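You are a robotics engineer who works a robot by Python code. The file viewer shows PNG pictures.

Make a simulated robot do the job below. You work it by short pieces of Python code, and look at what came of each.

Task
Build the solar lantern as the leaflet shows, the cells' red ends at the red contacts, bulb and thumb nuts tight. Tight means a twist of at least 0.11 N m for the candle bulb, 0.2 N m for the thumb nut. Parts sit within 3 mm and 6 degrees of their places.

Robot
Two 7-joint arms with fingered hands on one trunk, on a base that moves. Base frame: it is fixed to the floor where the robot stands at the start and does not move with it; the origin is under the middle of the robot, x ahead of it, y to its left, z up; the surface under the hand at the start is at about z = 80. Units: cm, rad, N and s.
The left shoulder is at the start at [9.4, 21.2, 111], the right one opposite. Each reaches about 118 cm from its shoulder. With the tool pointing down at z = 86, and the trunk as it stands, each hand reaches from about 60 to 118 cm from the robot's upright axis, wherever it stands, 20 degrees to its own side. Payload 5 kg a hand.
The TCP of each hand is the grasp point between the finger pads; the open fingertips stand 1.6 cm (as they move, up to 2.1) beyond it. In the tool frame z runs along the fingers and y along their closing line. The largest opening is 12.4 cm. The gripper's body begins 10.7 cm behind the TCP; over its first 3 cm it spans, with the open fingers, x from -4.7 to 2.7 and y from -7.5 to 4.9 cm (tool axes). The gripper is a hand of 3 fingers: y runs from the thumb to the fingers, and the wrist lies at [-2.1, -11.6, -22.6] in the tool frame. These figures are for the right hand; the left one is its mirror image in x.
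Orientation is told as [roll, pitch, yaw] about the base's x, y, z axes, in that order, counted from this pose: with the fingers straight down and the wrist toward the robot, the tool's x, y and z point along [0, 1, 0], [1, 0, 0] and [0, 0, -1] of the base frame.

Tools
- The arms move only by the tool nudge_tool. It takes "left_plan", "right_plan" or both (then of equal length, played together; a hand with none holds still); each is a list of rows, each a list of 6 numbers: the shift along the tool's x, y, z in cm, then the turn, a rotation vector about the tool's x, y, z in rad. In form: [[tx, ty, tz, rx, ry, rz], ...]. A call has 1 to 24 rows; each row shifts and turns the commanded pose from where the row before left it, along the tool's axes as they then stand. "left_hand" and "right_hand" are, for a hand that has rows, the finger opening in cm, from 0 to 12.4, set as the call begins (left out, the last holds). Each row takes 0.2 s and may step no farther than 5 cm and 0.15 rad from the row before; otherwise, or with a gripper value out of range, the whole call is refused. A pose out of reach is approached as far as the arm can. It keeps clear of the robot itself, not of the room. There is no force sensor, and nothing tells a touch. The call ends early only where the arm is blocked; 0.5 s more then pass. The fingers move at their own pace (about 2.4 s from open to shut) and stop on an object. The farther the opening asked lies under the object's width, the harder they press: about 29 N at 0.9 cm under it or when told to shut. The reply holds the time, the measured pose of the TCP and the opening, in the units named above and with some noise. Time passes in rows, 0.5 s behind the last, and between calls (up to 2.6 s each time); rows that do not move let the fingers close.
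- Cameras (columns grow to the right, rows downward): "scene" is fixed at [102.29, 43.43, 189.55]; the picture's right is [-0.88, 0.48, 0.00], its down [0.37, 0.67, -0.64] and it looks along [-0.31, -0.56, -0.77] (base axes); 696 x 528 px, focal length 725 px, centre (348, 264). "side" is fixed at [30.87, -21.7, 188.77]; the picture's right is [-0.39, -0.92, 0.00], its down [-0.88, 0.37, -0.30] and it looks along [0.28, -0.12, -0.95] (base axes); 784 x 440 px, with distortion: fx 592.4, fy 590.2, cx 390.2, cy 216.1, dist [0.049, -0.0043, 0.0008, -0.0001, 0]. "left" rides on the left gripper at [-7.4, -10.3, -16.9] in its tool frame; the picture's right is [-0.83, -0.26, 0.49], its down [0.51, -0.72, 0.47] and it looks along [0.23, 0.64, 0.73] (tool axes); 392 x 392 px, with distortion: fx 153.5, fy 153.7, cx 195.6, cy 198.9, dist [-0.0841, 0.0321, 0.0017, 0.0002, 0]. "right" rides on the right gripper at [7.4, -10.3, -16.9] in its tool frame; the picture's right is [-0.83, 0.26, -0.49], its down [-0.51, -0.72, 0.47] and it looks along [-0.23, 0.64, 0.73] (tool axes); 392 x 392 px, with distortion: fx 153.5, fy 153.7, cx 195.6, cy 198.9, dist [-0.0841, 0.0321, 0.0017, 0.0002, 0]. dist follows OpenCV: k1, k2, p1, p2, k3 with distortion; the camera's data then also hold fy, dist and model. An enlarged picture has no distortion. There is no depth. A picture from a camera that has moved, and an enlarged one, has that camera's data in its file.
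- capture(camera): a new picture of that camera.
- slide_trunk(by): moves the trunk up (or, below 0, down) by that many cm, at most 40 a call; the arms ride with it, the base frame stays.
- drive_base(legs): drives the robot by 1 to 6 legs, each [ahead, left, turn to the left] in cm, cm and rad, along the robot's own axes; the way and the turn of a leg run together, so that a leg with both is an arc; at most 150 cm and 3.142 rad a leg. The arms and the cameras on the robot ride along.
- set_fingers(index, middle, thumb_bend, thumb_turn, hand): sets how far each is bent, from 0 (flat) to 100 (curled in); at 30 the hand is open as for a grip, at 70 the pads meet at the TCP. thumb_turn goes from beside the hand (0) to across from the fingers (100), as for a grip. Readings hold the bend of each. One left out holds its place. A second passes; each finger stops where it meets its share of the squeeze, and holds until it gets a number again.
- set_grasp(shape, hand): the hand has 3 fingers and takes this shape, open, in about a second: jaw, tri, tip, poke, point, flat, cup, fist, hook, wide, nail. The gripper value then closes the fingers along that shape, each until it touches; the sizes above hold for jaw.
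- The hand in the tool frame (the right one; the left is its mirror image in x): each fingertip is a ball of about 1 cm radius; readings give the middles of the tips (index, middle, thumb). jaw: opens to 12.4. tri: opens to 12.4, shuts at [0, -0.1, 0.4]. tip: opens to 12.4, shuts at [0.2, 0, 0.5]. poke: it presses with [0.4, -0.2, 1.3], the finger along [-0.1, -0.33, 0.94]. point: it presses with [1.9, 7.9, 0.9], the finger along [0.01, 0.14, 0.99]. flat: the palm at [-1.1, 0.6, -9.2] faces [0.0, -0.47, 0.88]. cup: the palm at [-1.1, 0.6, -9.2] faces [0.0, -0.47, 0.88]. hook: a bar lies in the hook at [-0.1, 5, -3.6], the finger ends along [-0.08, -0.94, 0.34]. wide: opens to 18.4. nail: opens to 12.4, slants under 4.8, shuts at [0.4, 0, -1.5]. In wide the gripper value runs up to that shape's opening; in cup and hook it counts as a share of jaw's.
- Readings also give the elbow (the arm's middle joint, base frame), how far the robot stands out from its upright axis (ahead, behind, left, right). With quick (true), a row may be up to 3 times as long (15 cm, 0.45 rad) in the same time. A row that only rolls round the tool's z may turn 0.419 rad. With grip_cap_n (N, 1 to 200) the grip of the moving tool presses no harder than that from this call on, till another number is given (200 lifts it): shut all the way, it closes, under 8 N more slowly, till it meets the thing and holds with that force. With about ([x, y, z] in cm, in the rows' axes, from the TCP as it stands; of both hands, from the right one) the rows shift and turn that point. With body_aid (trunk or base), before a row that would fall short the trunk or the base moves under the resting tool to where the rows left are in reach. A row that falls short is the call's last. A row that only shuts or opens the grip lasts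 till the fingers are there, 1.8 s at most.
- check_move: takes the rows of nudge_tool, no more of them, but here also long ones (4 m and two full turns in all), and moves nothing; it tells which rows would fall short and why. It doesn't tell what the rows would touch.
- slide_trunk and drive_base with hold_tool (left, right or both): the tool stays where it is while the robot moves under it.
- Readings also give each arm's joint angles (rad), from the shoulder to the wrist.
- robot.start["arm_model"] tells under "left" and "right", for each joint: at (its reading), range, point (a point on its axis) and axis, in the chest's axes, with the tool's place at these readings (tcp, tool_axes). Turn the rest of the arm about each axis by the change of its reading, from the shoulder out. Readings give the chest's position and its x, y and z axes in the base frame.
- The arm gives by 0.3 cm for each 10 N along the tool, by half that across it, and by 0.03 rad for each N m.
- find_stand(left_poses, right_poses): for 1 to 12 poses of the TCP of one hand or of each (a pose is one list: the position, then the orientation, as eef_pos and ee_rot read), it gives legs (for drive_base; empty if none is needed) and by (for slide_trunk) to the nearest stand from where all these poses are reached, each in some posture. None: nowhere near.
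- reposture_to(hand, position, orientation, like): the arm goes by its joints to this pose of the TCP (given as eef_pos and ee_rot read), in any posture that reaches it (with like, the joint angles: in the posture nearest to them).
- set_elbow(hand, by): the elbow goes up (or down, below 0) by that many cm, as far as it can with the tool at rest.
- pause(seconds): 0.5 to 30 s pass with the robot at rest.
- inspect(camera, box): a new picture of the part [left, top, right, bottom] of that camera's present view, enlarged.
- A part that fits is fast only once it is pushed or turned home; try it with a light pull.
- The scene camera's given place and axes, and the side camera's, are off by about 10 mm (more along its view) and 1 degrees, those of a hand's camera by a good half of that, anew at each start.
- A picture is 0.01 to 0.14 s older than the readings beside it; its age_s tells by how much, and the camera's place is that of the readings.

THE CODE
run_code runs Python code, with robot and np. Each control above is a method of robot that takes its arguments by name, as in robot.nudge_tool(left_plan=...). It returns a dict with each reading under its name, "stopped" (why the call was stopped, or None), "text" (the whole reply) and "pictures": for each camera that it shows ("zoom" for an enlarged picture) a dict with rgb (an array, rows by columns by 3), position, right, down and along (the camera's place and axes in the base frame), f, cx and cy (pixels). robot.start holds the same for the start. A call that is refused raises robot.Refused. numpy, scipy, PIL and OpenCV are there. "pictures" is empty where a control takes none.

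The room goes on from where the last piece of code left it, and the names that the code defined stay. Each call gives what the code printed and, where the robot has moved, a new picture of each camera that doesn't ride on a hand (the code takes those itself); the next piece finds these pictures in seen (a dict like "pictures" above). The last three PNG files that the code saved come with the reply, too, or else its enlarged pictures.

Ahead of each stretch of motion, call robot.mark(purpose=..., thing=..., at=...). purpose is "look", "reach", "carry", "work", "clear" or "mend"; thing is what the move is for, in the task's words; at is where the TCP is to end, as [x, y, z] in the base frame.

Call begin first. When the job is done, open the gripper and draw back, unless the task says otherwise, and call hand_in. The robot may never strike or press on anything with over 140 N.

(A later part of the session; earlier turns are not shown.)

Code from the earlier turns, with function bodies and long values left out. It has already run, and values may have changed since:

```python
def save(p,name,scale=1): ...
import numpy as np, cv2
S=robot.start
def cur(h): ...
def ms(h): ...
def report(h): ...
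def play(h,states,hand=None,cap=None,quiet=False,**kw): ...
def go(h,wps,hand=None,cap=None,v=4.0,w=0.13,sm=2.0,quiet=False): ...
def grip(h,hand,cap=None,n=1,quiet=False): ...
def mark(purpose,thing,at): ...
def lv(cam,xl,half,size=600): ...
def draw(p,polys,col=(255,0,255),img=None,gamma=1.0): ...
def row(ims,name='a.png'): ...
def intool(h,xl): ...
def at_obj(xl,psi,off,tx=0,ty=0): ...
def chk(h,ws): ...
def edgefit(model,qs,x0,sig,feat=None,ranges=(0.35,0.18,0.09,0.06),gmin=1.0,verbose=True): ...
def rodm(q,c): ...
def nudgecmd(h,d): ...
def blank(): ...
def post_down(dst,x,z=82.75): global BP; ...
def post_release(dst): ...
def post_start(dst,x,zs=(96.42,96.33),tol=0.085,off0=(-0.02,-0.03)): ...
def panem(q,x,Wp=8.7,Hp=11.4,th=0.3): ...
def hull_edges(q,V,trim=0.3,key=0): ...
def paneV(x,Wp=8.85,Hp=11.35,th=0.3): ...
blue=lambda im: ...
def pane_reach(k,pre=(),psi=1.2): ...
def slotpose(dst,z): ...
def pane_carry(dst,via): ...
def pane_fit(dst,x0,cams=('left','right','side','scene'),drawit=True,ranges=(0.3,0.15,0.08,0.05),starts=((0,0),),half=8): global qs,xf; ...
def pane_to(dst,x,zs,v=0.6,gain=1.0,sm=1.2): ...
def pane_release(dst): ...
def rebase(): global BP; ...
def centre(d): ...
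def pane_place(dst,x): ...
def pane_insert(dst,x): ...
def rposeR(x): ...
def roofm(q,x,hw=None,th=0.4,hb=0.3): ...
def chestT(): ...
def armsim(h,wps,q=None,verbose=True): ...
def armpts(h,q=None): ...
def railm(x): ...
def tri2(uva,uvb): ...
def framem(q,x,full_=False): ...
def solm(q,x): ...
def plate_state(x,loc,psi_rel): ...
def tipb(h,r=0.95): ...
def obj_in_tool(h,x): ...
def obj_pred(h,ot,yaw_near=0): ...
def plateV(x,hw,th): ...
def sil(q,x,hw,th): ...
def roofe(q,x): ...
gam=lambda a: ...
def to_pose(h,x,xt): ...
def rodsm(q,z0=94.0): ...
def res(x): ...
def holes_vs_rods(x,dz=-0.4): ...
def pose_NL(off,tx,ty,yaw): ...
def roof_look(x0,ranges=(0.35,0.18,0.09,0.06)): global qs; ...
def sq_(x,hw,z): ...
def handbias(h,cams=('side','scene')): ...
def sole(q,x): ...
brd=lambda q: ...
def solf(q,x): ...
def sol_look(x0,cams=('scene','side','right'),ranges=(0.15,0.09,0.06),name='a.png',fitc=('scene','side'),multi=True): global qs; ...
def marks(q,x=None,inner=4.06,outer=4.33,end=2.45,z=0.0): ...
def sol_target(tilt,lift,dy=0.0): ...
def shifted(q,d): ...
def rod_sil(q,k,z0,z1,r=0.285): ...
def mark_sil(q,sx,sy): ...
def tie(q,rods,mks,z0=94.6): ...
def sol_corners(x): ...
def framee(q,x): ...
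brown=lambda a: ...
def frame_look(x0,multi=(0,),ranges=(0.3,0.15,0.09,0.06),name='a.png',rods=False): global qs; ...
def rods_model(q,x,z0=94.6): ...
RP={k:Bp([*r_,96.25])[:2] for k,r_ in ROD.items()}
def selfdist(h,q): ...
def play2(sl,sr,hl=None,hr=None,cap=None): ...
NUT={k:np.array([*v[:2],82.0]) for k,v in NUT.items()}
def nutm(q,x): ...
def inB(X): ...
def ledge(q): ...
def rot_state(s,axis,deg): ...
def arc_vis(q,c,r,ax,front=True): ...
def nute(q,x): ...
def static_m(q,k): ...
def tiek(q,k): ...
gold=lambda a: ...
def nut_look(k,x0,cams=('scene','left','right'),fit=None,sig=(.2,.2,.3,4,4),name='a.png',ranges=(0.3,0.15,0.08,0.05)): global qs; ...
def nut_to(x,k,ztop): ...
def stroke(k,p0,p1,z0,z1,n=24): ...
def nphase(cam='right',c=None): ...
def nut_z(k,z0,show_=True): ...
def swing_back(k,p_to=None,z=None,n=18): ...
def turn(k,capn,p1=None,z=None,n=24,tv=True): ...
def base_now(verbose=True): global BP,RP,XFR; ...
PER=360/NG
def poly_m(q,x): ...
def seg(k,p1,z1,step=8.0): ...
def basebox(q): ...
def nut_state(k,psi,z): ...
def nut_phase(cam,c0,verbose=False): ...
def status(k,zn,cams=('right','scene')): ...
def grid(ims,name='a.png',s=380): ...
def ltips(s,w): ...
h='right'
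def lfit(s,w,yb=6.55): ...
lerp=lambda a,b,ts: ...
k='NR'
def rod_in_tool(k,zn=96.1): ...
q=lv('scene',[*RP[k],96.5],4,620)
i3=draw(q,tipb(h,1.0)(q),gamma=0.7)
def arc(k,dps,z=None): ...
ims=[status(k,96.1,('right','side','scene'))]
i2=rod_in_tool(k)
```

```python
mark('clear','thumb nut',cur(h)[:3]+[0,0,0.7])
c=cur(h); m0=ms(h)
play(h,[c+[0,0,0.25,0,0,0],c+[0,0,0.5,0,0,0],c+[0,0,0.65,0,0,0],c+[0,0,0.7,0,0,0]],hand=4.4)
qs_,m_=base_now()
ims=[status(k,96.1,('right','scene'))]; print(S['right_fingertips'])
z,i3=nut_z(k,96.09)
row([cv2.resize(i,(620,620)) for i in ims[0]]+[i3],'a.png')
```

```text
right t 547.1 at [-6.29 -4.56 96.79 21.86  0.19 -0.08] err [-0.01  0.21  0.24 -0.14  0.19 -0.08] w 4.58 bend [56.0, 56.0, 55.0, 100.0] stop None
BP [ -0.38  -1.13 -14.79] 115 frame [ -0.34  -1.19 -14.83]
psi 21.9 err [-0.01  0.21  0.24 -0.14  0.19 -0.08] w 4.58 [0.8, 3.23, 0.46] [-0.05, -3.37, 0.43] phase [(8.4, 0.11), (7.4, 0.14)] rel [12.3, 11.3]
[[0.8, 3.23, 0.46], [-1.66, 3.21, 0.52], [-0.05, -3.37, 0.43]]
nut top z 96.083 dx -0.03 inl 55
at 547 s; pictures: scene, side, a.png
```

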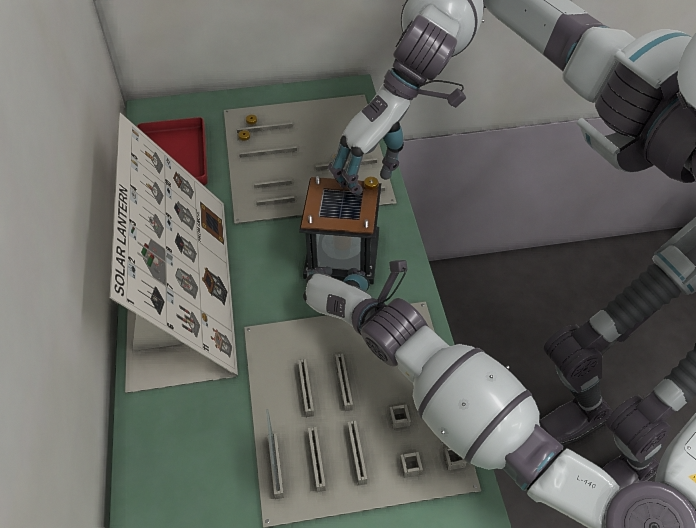

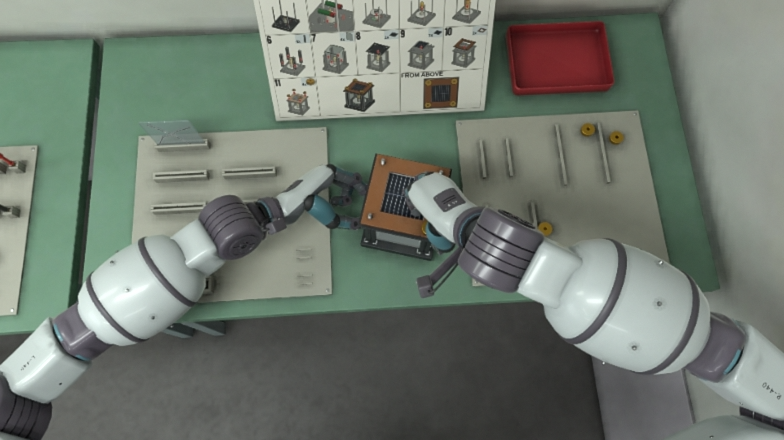

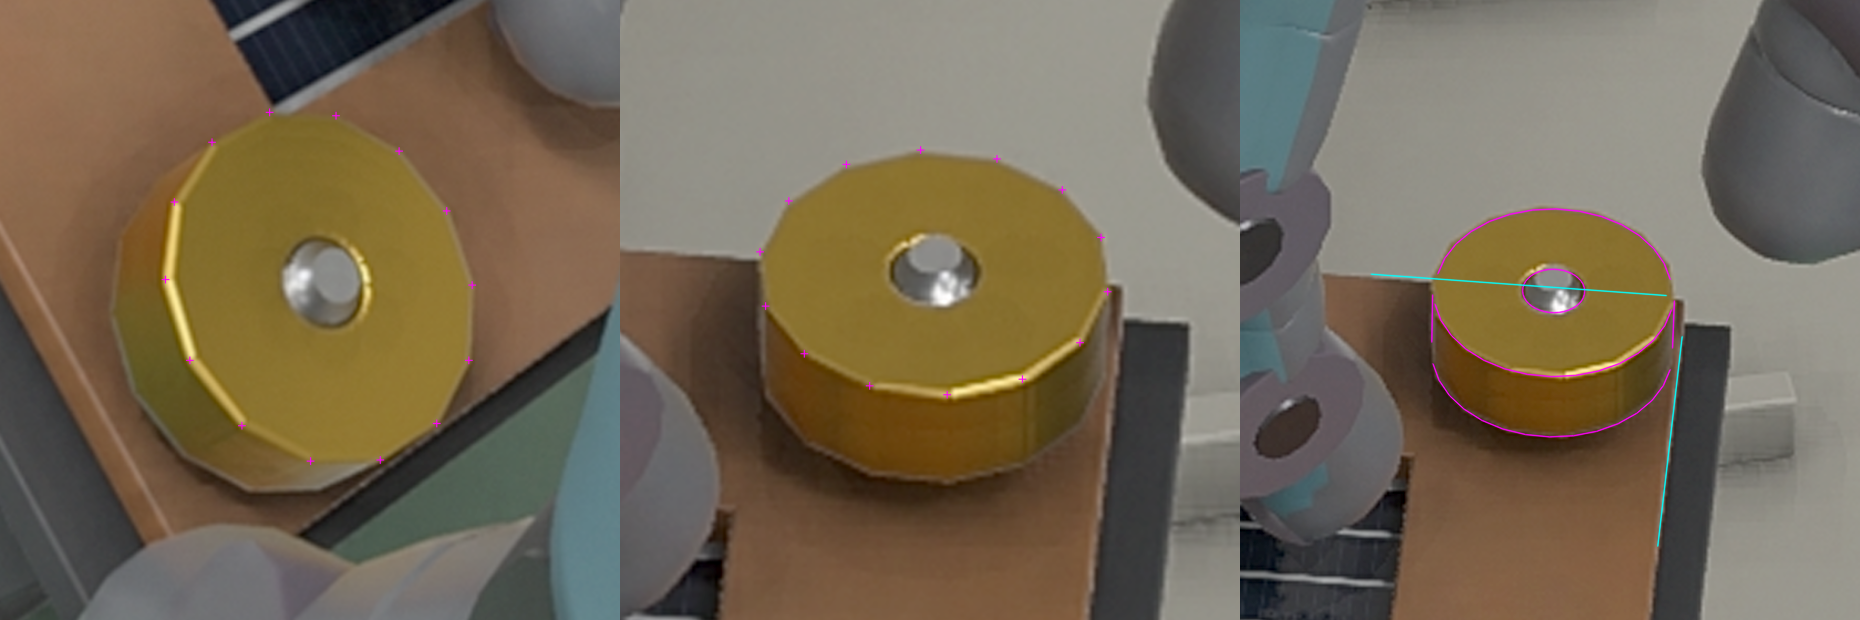

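```python
DONE=['NR']; NZ={'NR':96.09}; PHREL={'NR':(7.9+14.79)%PER}
n3=NUT['N3']; pk=at_obj([n3[0],n3[1],82.08],-6,[0.25,-0.05,0]); pk[:2]-=np.array([-0.04,0.05])+np.array([-0.05,0.1])
c=cur(h)
wps=[c+[0,-0.3,3.0,-2,0,0], np.array([-5.2,-16,99.0,8,0,0]), np.array([pk[0],pk[1]+1.0,90,-4,0,0]), pk+[0,0,2.3,0,0,0]]
print(chk(h,wps))
mark('reach','thumb nut',pk[:3])
go(h,wps,hand=4.4,v=3.5)
ims=[]
for cam in('right','scene','side'):
    q=lv(cam,n3,4.5,620); ims.append(draw(q,nutm(q,n3)+tipb(h,0.95)(q),gamma=0.7))
row(ims,'a.png')
```

```text
every row is in reach
True
right t 550.1 at [ -3.71 -28.09  84.57  -6.14  -0.03   0.01] err [-0.21  0.01  0.19 -0.14 -0.03  0.01] w 4.6 bend [56.0, 56.0, 55.0, 100.0] stop None
at 550 s; pictures: scene, side, a.png
```

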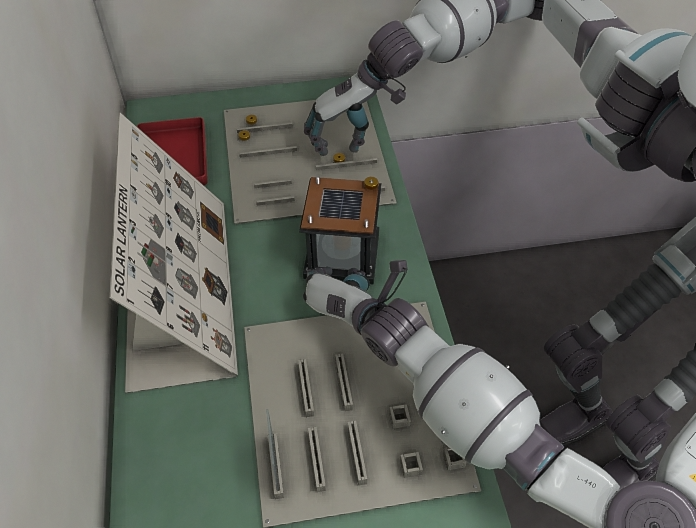

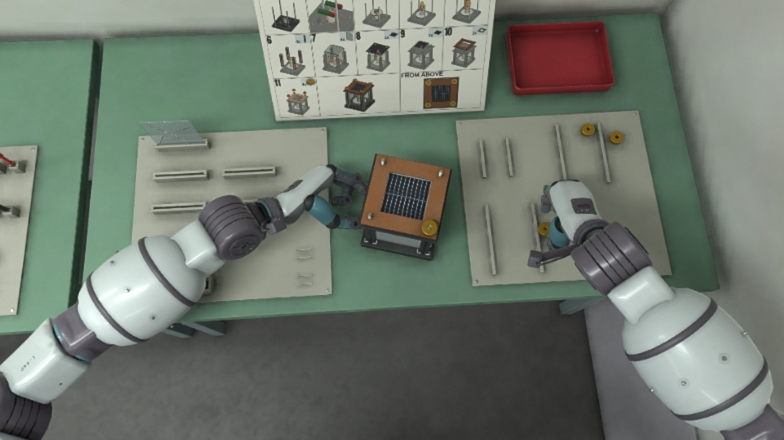

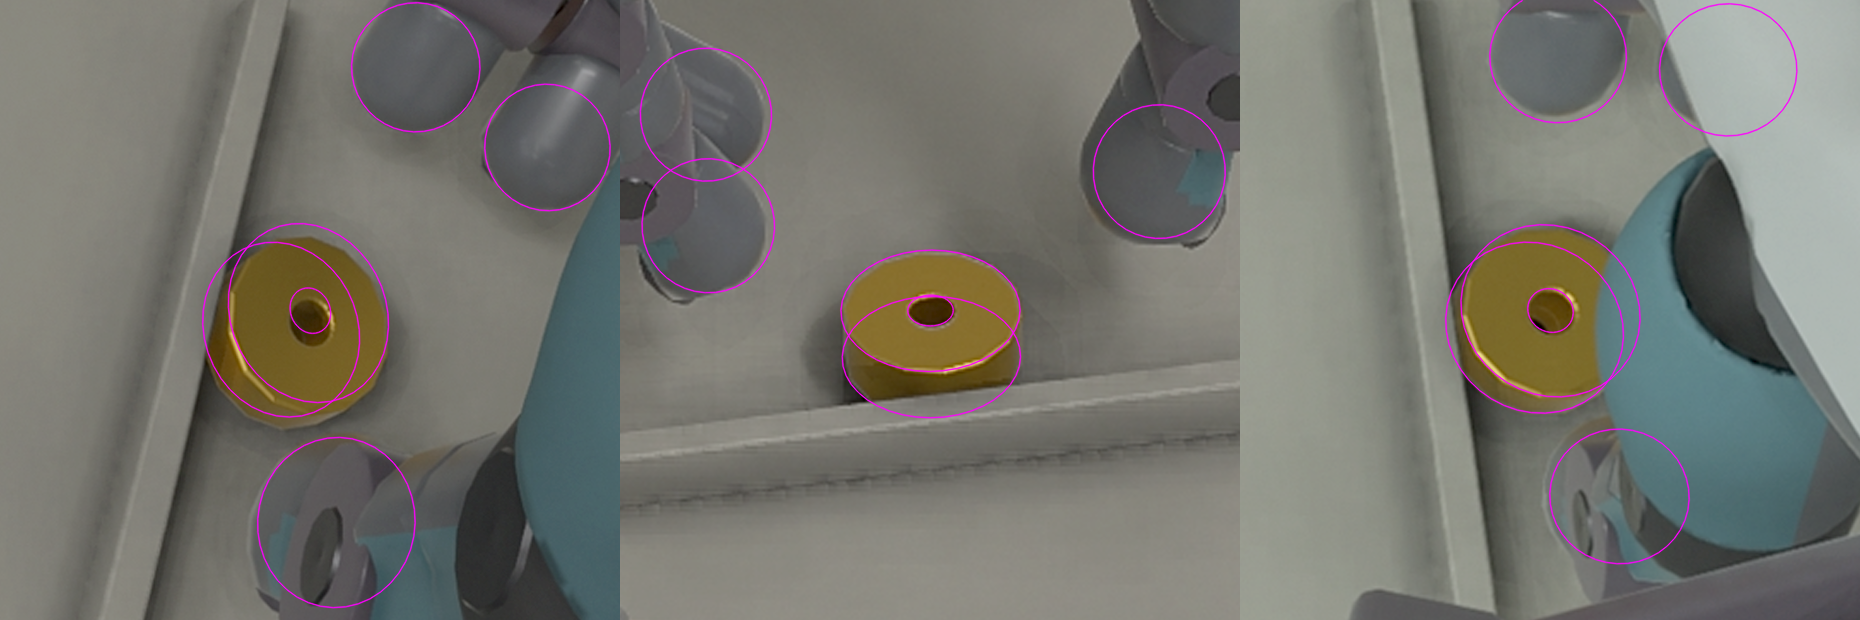

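```python
s=pk+[0.03,0.06,-0.05,0,0,0]; c=cur(h)
play(h,[c+(s-c)*t for t in(0.3,0.62,0.87,1)],hand=3.8)
grip(h,0,cap=7); print(S['right_fingertips'])
ims=[]
for cam in('right','scene','side'):
    q=lv(cam,n3,3.5,620); ims.append(draw(q,nutm(q,n3)[:1]+tipb(h,0.95)(q),gamma=0.7))
row(ims,'a.png')
```

```text
right t 551.4 at [ -3.56 -27.93  82.32  -6.11  -0.04   0.03] err [-0.09  0.11  0.29 -0.11 -0.04  0.03] w 3.56 bend [58.0, 58.0, 58.0, 100.0] stop None
right t 552.7 at [ -3.55 -27.92  82.3   -6.12  -0.04  -0.04] err [-0.08  0.12  0.27 -0.12 -0.04 -0.04] w 1.65 bend [63.0, 69.0, 62.0, 100.0] stop None
[[0.84, 2.06, 0.52], [-1.61, 1.08, 0.48], [0.0, -2.46, 0.42]]
at 553 s; pictures: scene, side, a.png
```

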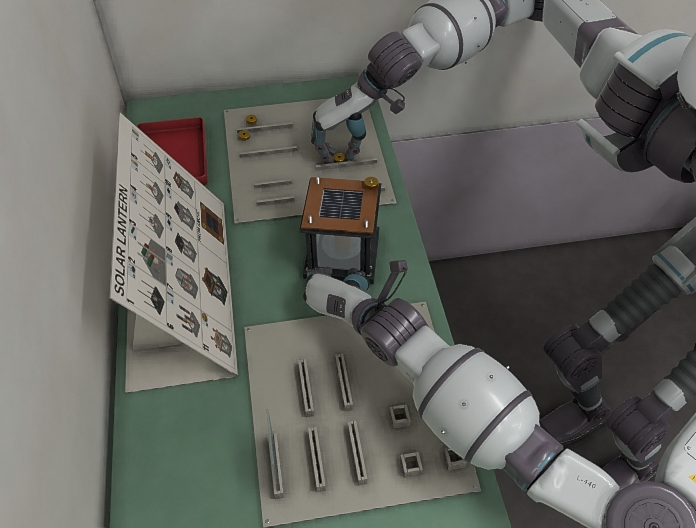

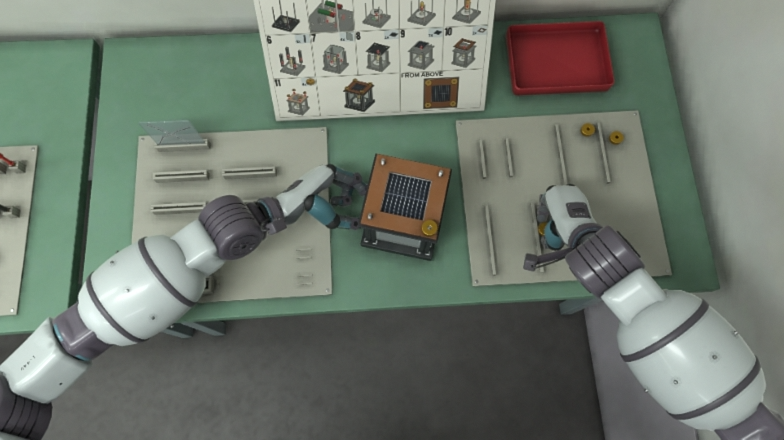

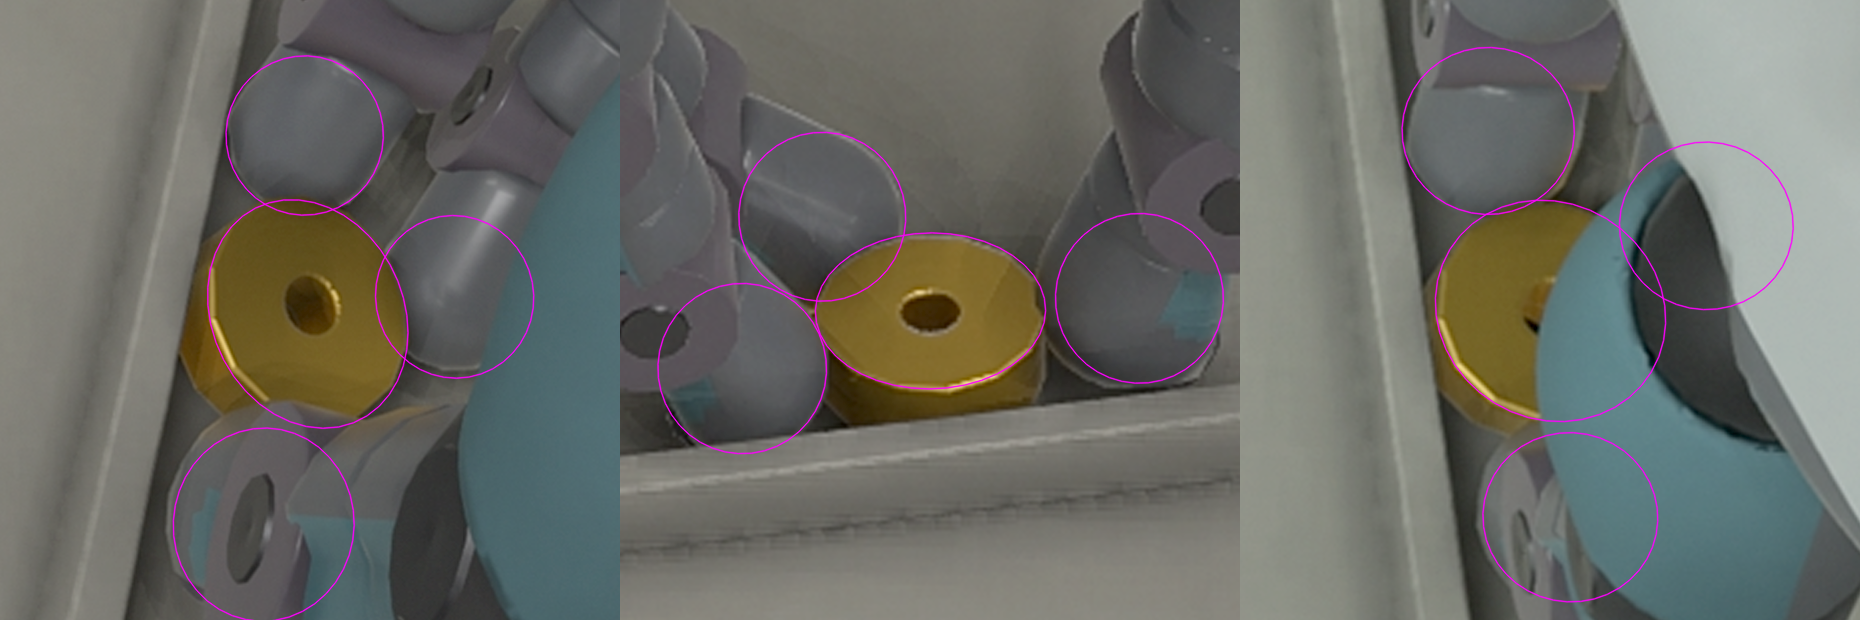

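```python
k='FL'; c=cur(h)
mark('carry','thumb nut',[*RP[k],98.4])
play(h,[c+[0,-0.03*i,z,0,0,0] for i,z in enumerate((0.6,1.4,2.4,3.6))]); print(S['right_fingertips'])
p=n3+[0,0,ms(h)[2]-82.3]
qs=[lv(cam,p,3.3,620) for cam in('right','scene','side')]
x=edgefit(nute,qs[:2],[*p,0,0],(.2,.2,.3,4,4),feat=gold,ranges=(0.3,0.15,0.08,0.05)); print('in tool',intool(h,x[:3]))
row([draw(q,nute(q,x),gamma=0.7) for q in qs],'a.png')
hv=np.array([*RP[k],98.4,200,0,0])
wps=[np.array([-3,-26,94,15,0,0]),np.array([0,-16,101,80,0,0]),np.array([4,-3,101,160,0,0]),hv]
print(chk(h,wps+[hv+[0,0,-2,0,0,0]]+[hv+[0,0,-2,-a,0,0] for a in(70,140,210,280)]+[hv+[0,0,-2,-a,0,0] for a in(210,140,70,-5)]))
```

```text
right t 554.1 at [ -3.78 -27.98  85.88  -6.2    0.04  -0.04] err [-0.31  0.15  0.25 -0.2   0.04 -0.04] w 1.5 bend [64.0, 70.0, 63.0, 100.0] stop None
[[0.89, 1.86, 0.55], [-1.62, 0.94, 0.42], [-0.01, -2.19, 0.31]]
fit [ -3.71 -27.86  85.47  -2.06   0.53] inl 75 / 114
in tool [0.134 0.054 0.414]
every row is in reach
True
at 554 s; pictures: scene, side, a.png
```

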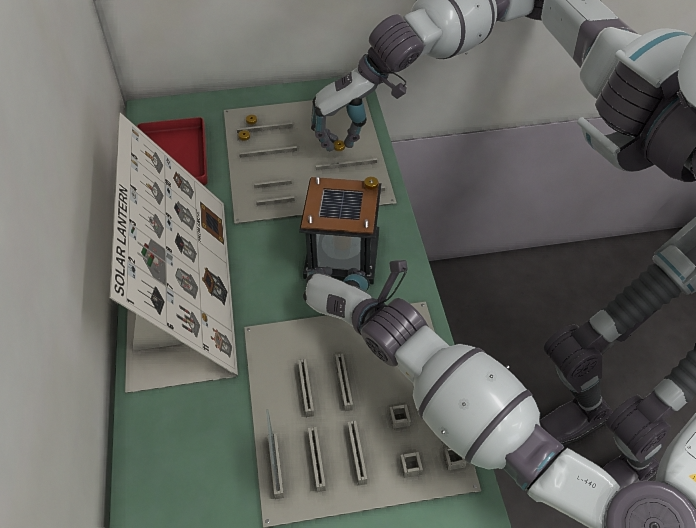

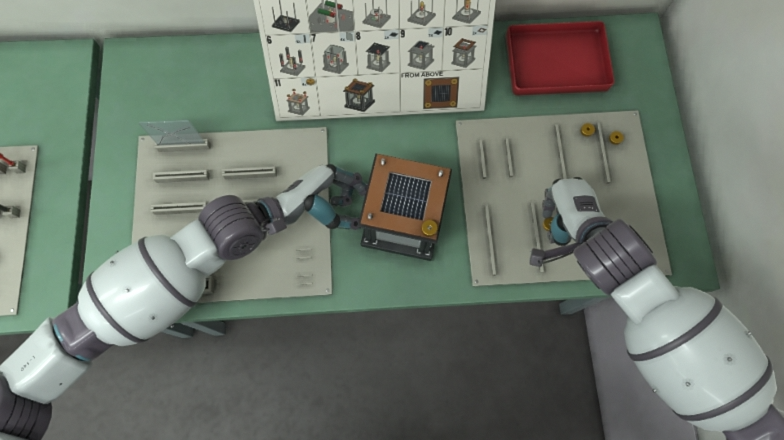

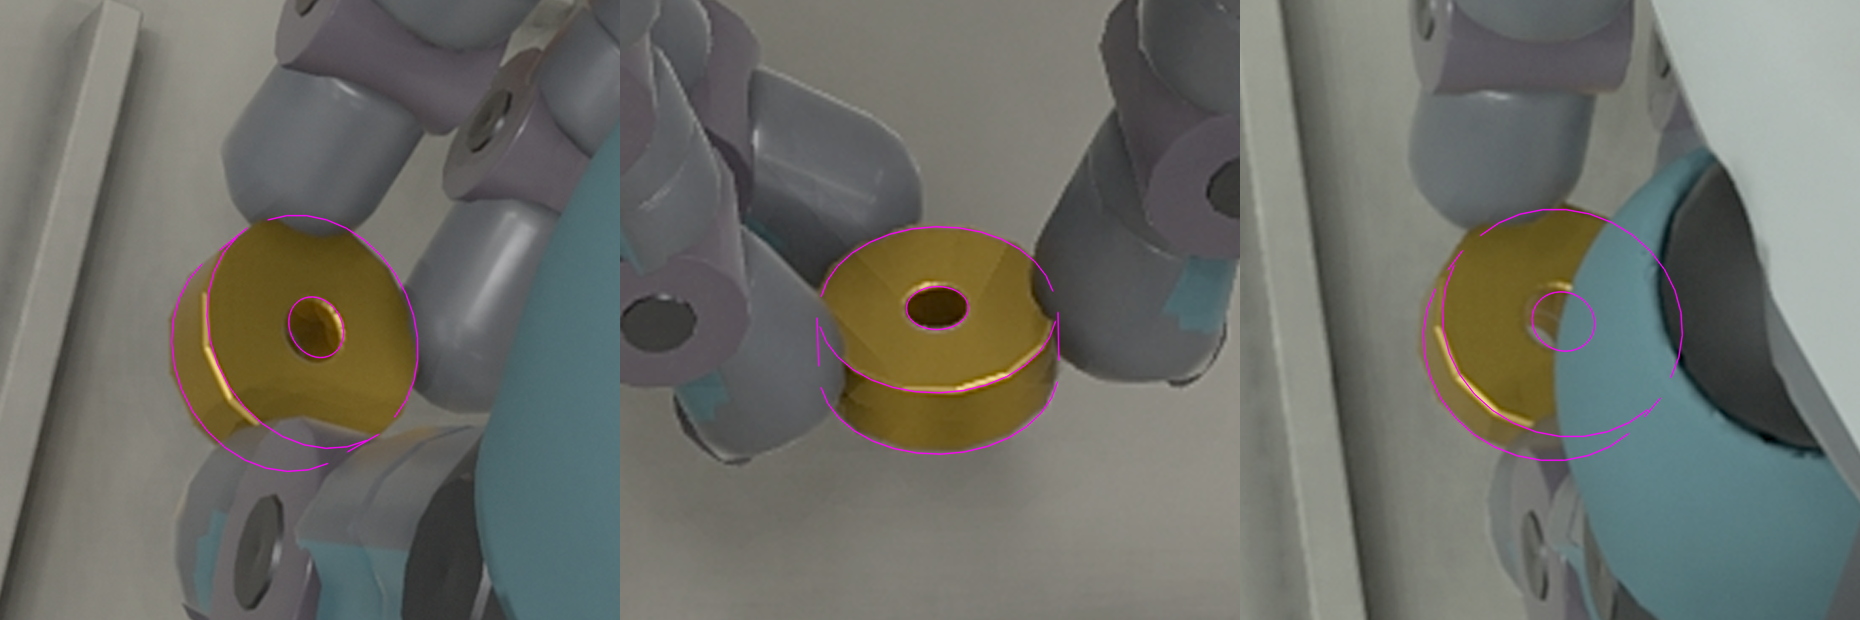

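```python
NTIP=np.array([0.15,0.0]); ERR=np.array([-0.07,0.13])
hv=nut_state(k,200,98.5)
wps=[np.array([-3,-26,94,15,0,0]),np.array([0,-16,101,80,0,0]),np.array([4.5,-2,101,165,0,0]),hv+[0,0,0.8,-2,0,0],hv]
go(h,wps,v=3.0,w=0.14); print(S['right_fingertips'])
x=nut_look(k,[*RP[k],98.2,0,0],cams=('scene','left','right'),fit=('scene','right'))
```

```text
right t 560.5 at [  5.56   2.61  98.66 199.83  -0.11  -0.11] err [-0.    0.17  0.16 -0.17 -0.11 -0.11] w 1.35 bend [64.0, 70.0, 63.0, 100.0] stop None
[[0.89, 1.86, 0.55], [-1.63, 0.99, 0.57], [0.0, -2.08, 0.29]]
fit [ 5.84  2.29 98.33  0.8  -5.68] inl 65 / 114
hub-rod [ 0.24 -0.12  0.68] in tool [ 0.39 -0.15  0.33]
at 561 s; pictures: scene, side, a.png
```

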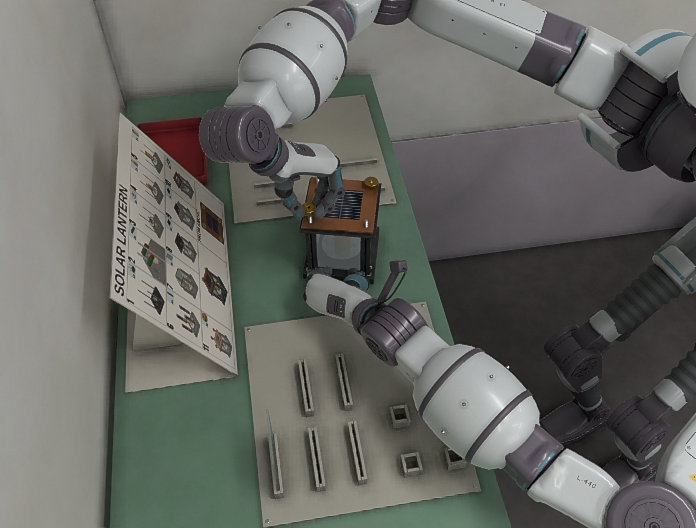

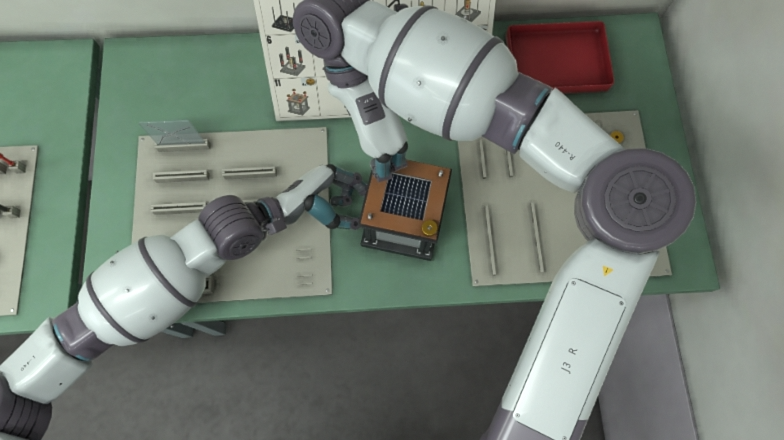

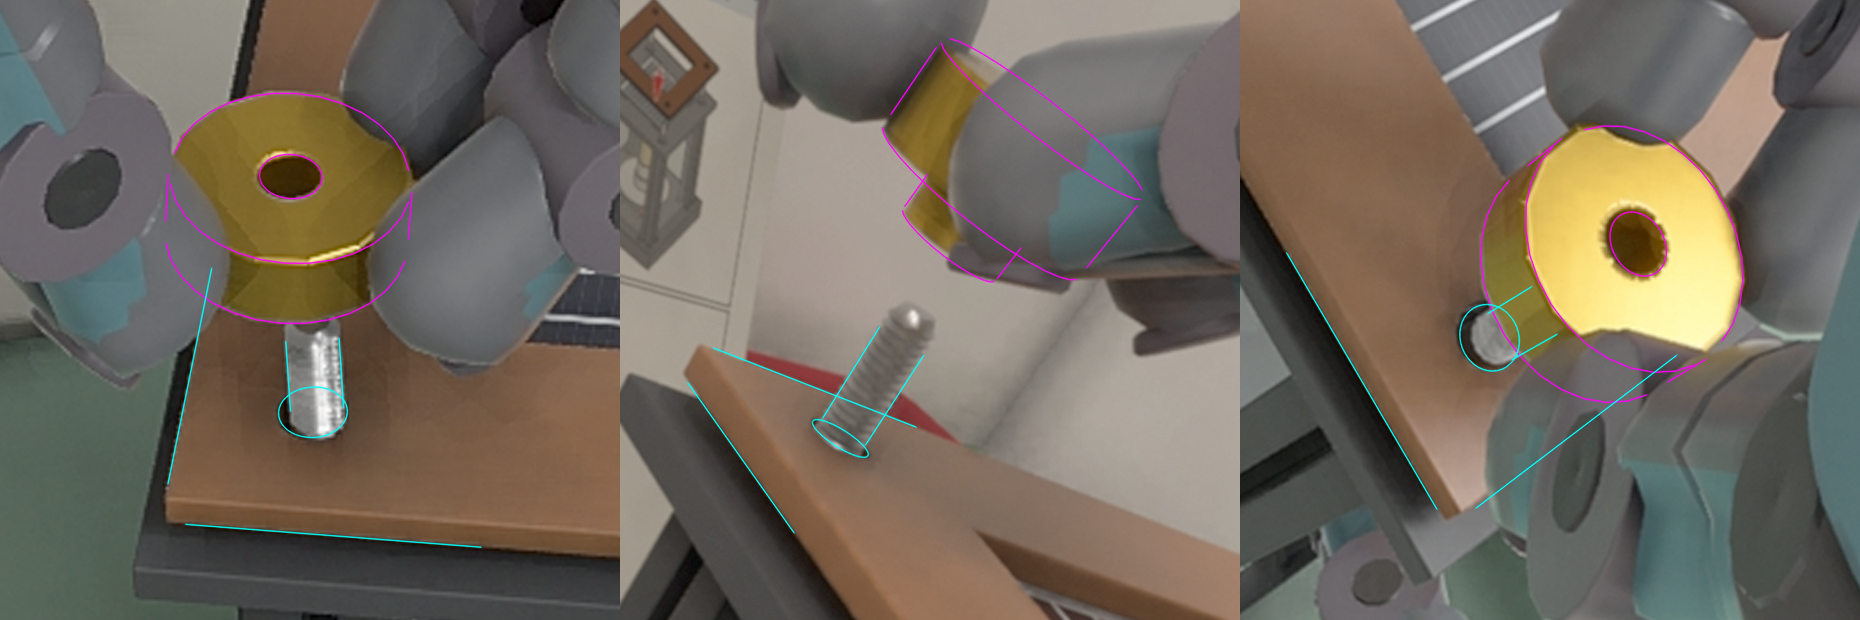

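```python
x=nut_look(k,x,cams=('scene','left','right'),sig=(.2,.2,.3,6,6),ranges=(0.12,0.08,0.05,0.04))
print(nut_to(x,k,97.8),cur(h))
```

```text
fit [ 5.82  2.27 98.33  1.98 -4.69] inl 103 / 177
hub-rod [ 0.2  -0.11  0.69] in tool [ 0.4  -0.13  0.33]
[  5.49    2.602  97.984 200.     -1.976   4.688] [  5.561   2.438  98.5   200.      0.      0.   ]
at 561 s; pictures: a.png
```

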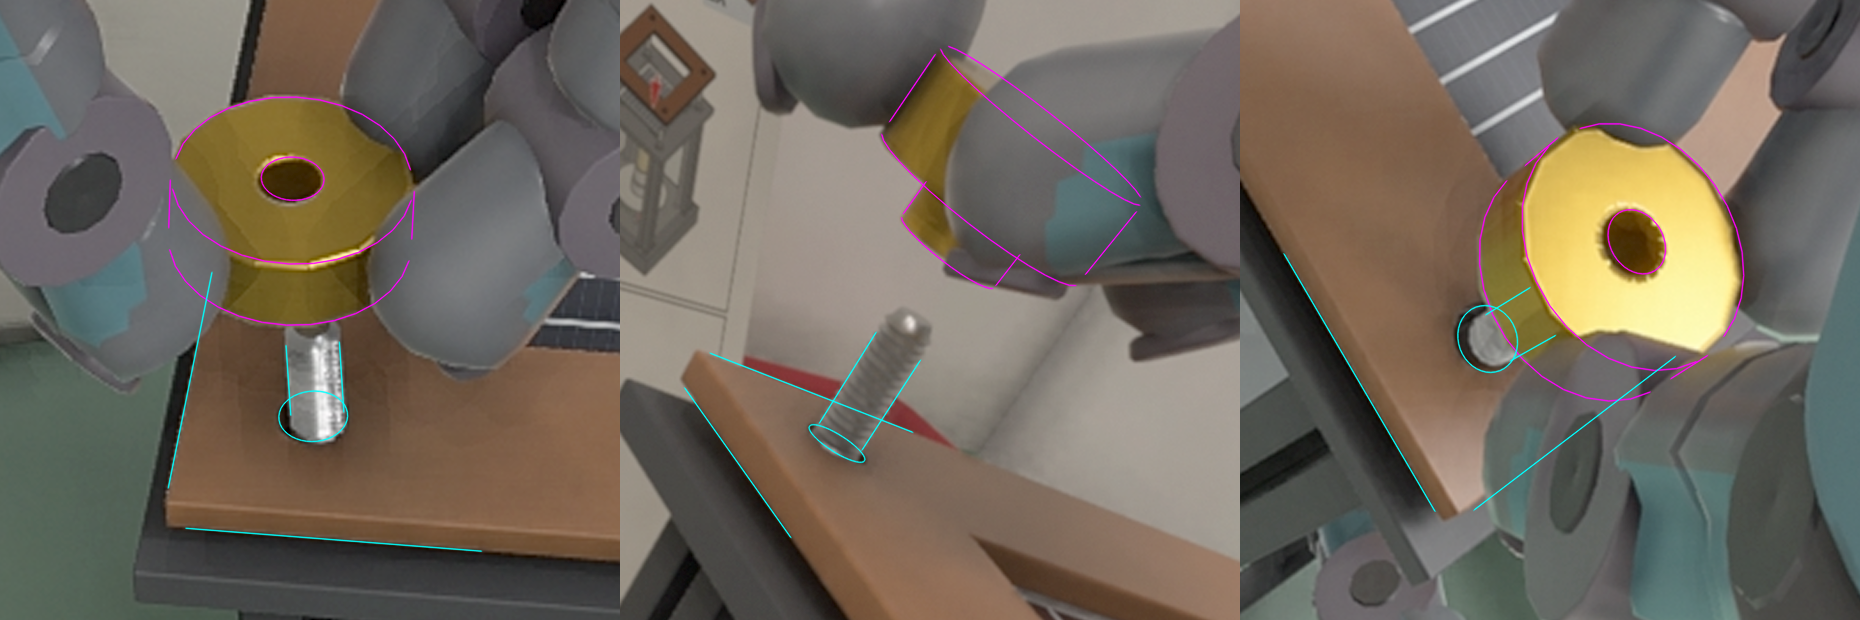

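```python
s=nut_to(x,k,97.8); c=cur(h)
play(h,[c+(s-c)*t for t in(0.4,0.8,1)])
x=nut_look(k,[*RP[k],97.8,0,0],cams=('scene','left','right'),sig=(.2,.2,.3,5,5),ranges=(0.2,0.12,0.08,0.05,0.04))
```

```text
right t 561.5 at [  5.53   2.61  98.28 199.78  -2.25   4.67] err [ 0.04  0.01  0.29 -0.22 -0.28 -0.02] w 1.34 bend [64.0, 70.0, 63.0, 100.0] stop None
fit [ 5.84  2.42 97.87  0.18  2.71] inl 83 / 177
hub-rod [ 0.04 -0.01  0.22] in tool [ 0.28 -0.26  0.39]
at 561 s; pictures: scene, side, a.png
```

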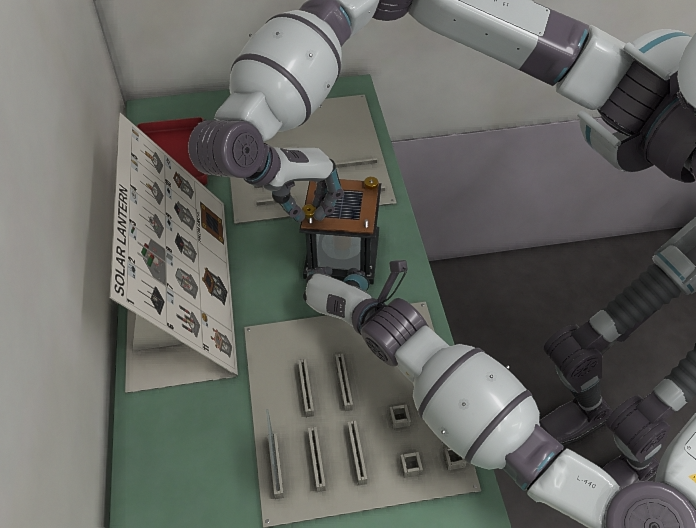

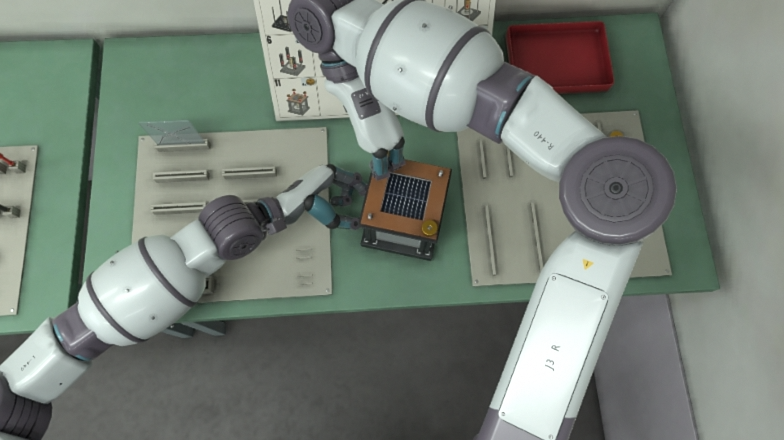

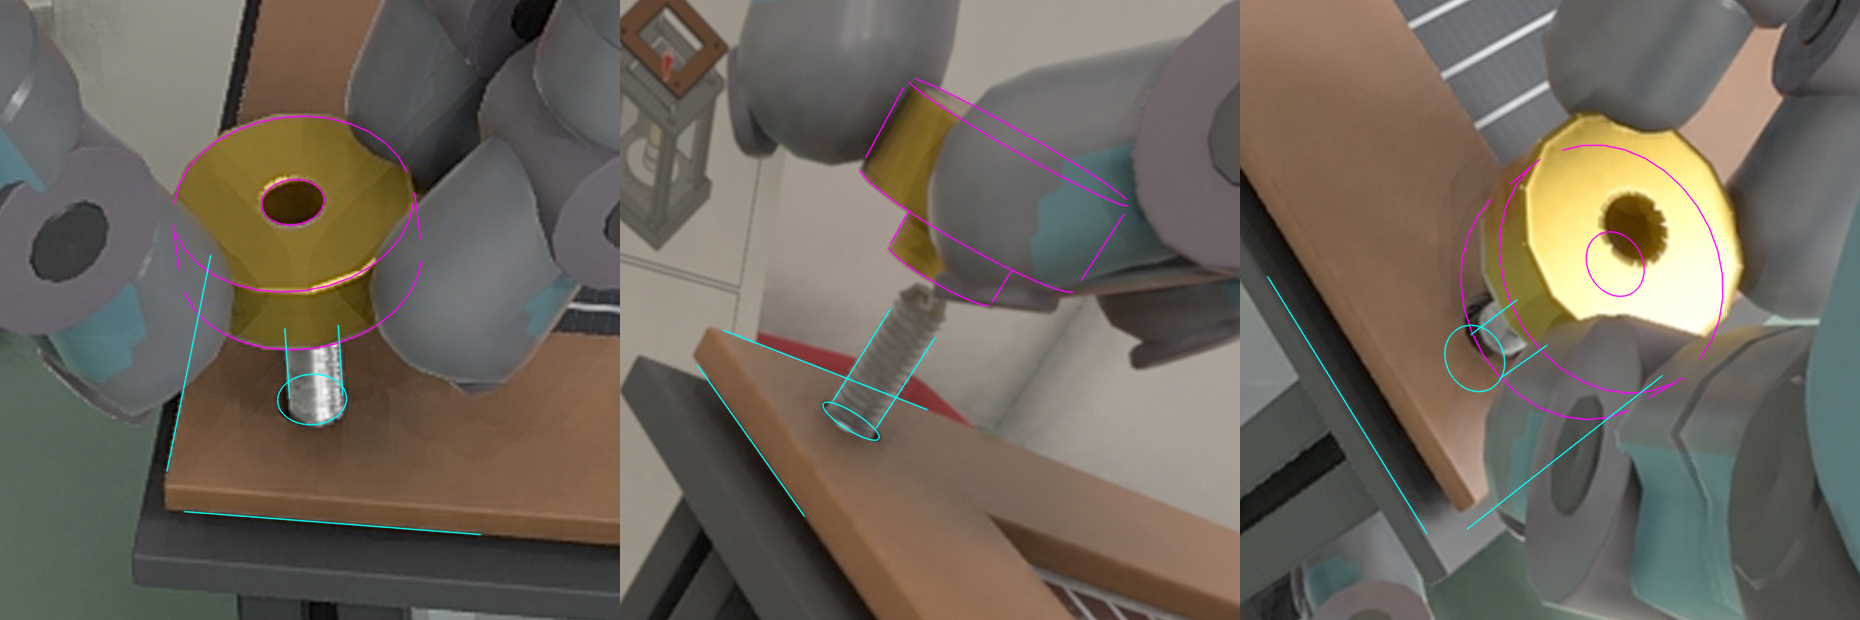

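```python
xx=np.array(x); xx[3:]=[0.3,2.0]
s=nut_to(xx,k,96.5); c=cur(h); print(s)
mid=c+(s-c)*0.3; mid[2]=c[2]-0.2
play(h,[mid]+[mid+(s-mid)*t for t in(0.2,0.42,0.64,0.85,1)]); print(S['right_fingertips'])
x=nut_look(k,[*RP[k],96.6,0,0],cams=('scene','left','right'),fit=('scene','left'),sig=(.2,.2,.3,5,5),ranges=(0.2,0.12,0.08,0.05,0.04))
```

```text
[  5.377   2.613  96.604 199.953  -2.274   2.689]
right t 563.1 at [  5.4    2.77  96.85 199.65  -2.53   2.68] err [ 0.02  0.16  0.25 -0.31 -0.25 -0.01] w 1.42 bend [65.0, 70.0, 63.0, 100.0] stop None
[[0.93, 1.63, 0.47], [-1.63, 0.99, 0.57], [-0.03, -2.17, 0.28]]
fit [ 5.72  2.41 96.51  1.46 -1.84] inl 69 / 120
hub-rod [ 0.04  0.02 -1.13] in tool [ 0.44 -0.2   0.34]
at 563 s; pictures: scene, side, a.png
```

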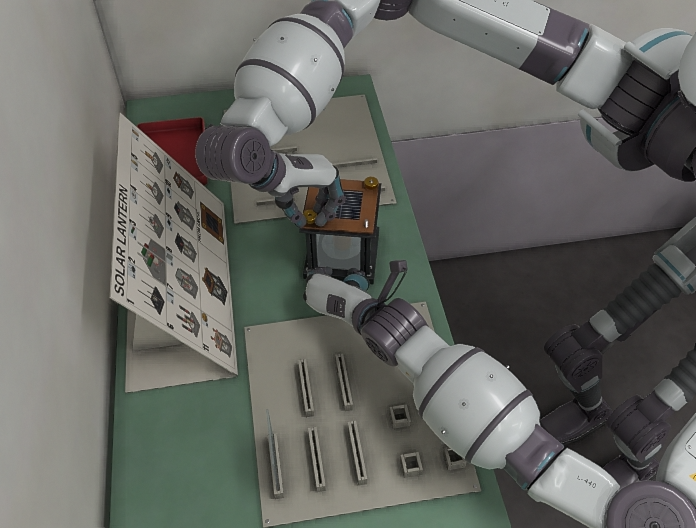

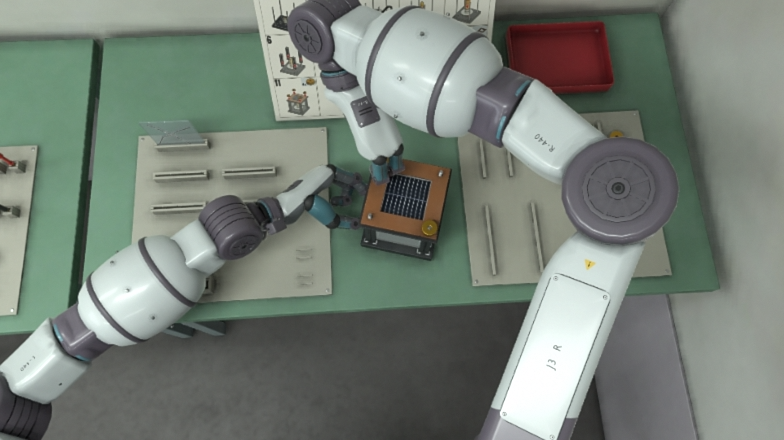

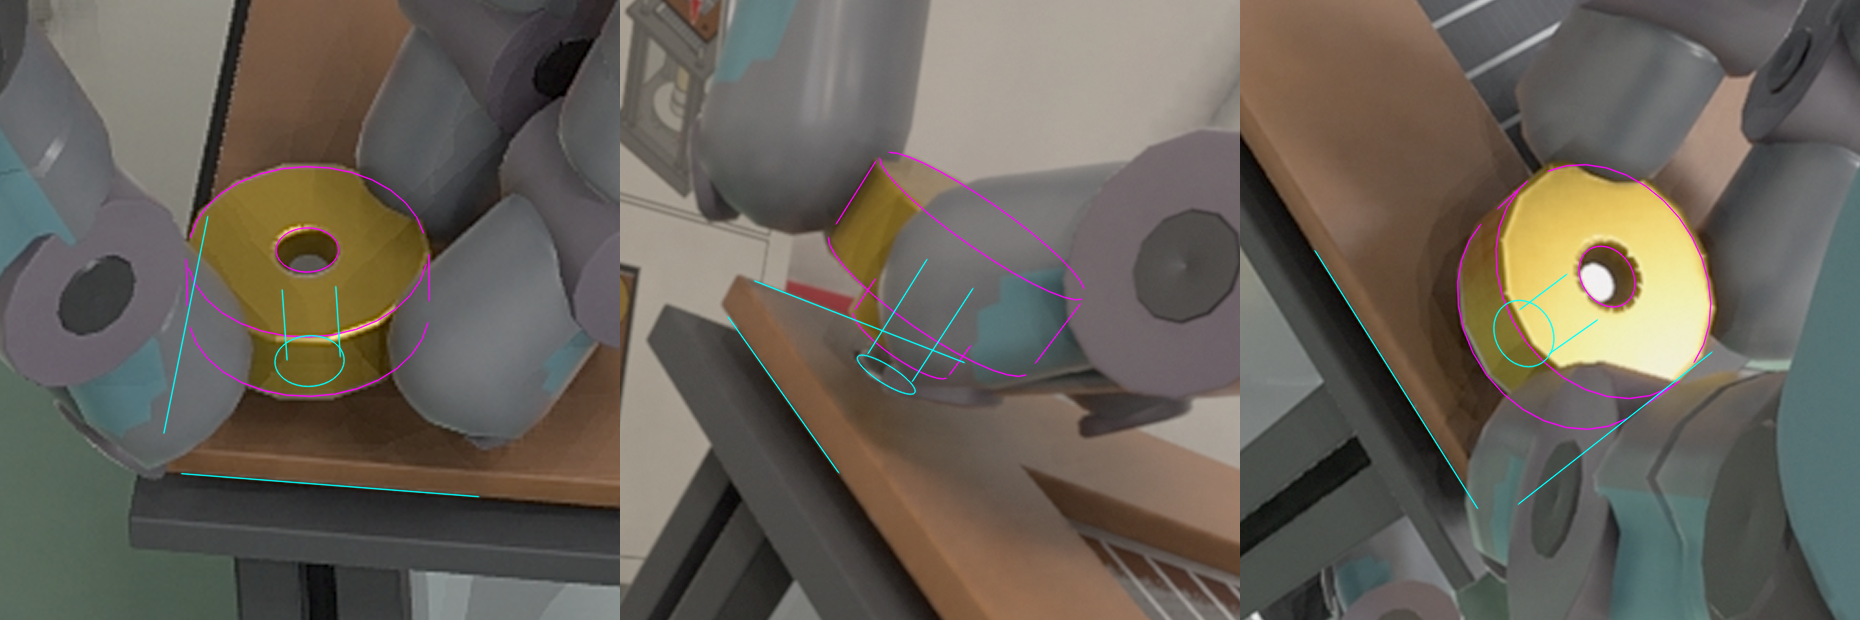

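```python
def nut_in_tool(k,zn):
    q=lv('right',[*RP[k],zn],2.6,620)
    x=edgefit(lambda q_,x:nute(q_,[x[0],x[1],zn,0,0]),[q],list(RP[k]),(.3,.3),feat=gold,ranges=(0.35,0.2,0.1,0.05),verbose=False)
    t=intool(h,[*x,zn]); print('nut seen-RP',(np.array(x)-RP[k]).round(2),'in tool',t.round(2),'inl',edgefit.inl)
    return t,draw(q,nute(q,[x[0],x[1],zn,0,0]),gamma=0.7)
t,im=nut_in_tool(k,96.53); save(im,'a.png')
NTIP=np.array([0.25,-0.05]); print(cur(h),nut_state(k,200,96.45))
```

```text
nut seen-RP [-0.22  0.13] in tool [ 0.23 -0.06  0.32] inl 42
[  5.377   2.613  96.604 199.953  -2.274   2.689] [  5.48    2.515  96.45  200.      0.      0.   ]
at 563 s; pictures: a.png
```

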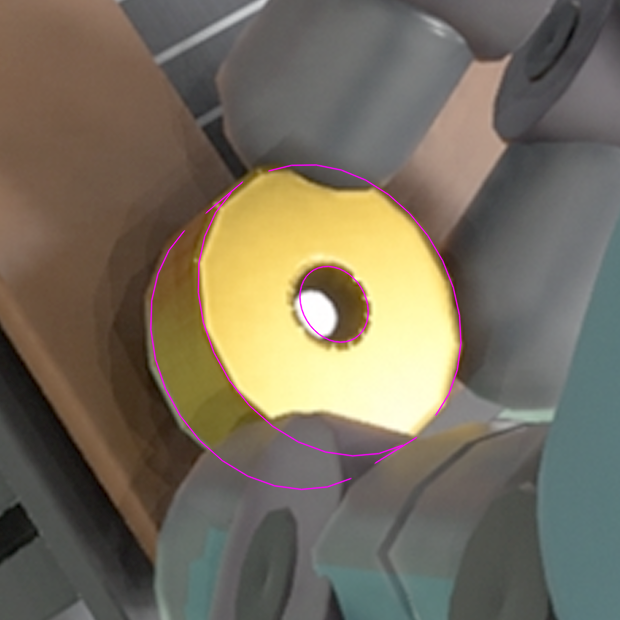

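```python
mark('work','thumb nut',nut_state(k,-75,96.4)[:3])
FREE=['FR','NL']
ph0=status(k,96.53,('right','scene'))
seg(k,-75,96.38,step=8.0); report(h); print(S['right_fingertips']); report('left')
ph1=status(k,96.46,('right','scene'))
t,im=nut_in_tool(k,96.46); z,i3=nut_z(k,96.46)
qs_,m_=base_now()
row([im,i3,cv2.resize(ph1[1],(620,620))],'a.png')
```

```text
psi 199.6 err [ 0.02  0.16  0.25 -0.31 -0.25 -0.01] w 1.42 [0.93, 1.63, 0.47] [-0.03, -2.17, 0.28] phase [(13.9, 0.06), (17.8, 0.1)] rel [20.0, 23.9]
right t 571.4 at [  5.4    2.19  96.59 -75.06   0.07  -0.28] err [-0.15  0.1   0.21 -0.06  0.07 -0.28] w 1.34 bend [66.0, 71.0, 63.0, 100.0] stop None
[[0.92, 1.69, 0.44], [-1.51, 0.75, 0.41], [-0.13, -2.27, 0.4]]
left t 571.4 at [  1.07   6.06  83.37 -13.94 -53.36  14.72] err [-0.28  0.16  0.87 -0.71 -0.45 -0.13] w 3.28 bend [61.0, 94.0, 59.0, 100.0] stop None
psi -75.1 err [-0.15  0.1   0.21 -0.06  0.07 -0.28] w 1.34 [0.92, 1.69, 0.44] [-0.13, -2.27, 0.4] phase [(10.2, 0.12), (8.2, 0.19)] rel [8.1, 6.1]
nut seen-RP [-0.17 -0.12] in tool [ 0.19 -0.08  0.13] inl 40
nut top z 96.440 dx 0.00 inl 34
BP [ -0.38  -1.13 -14.77] 144 frame [ -0.35  -1.2  -14.86]
at 571 s; pictures: scene, side, a.png
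```

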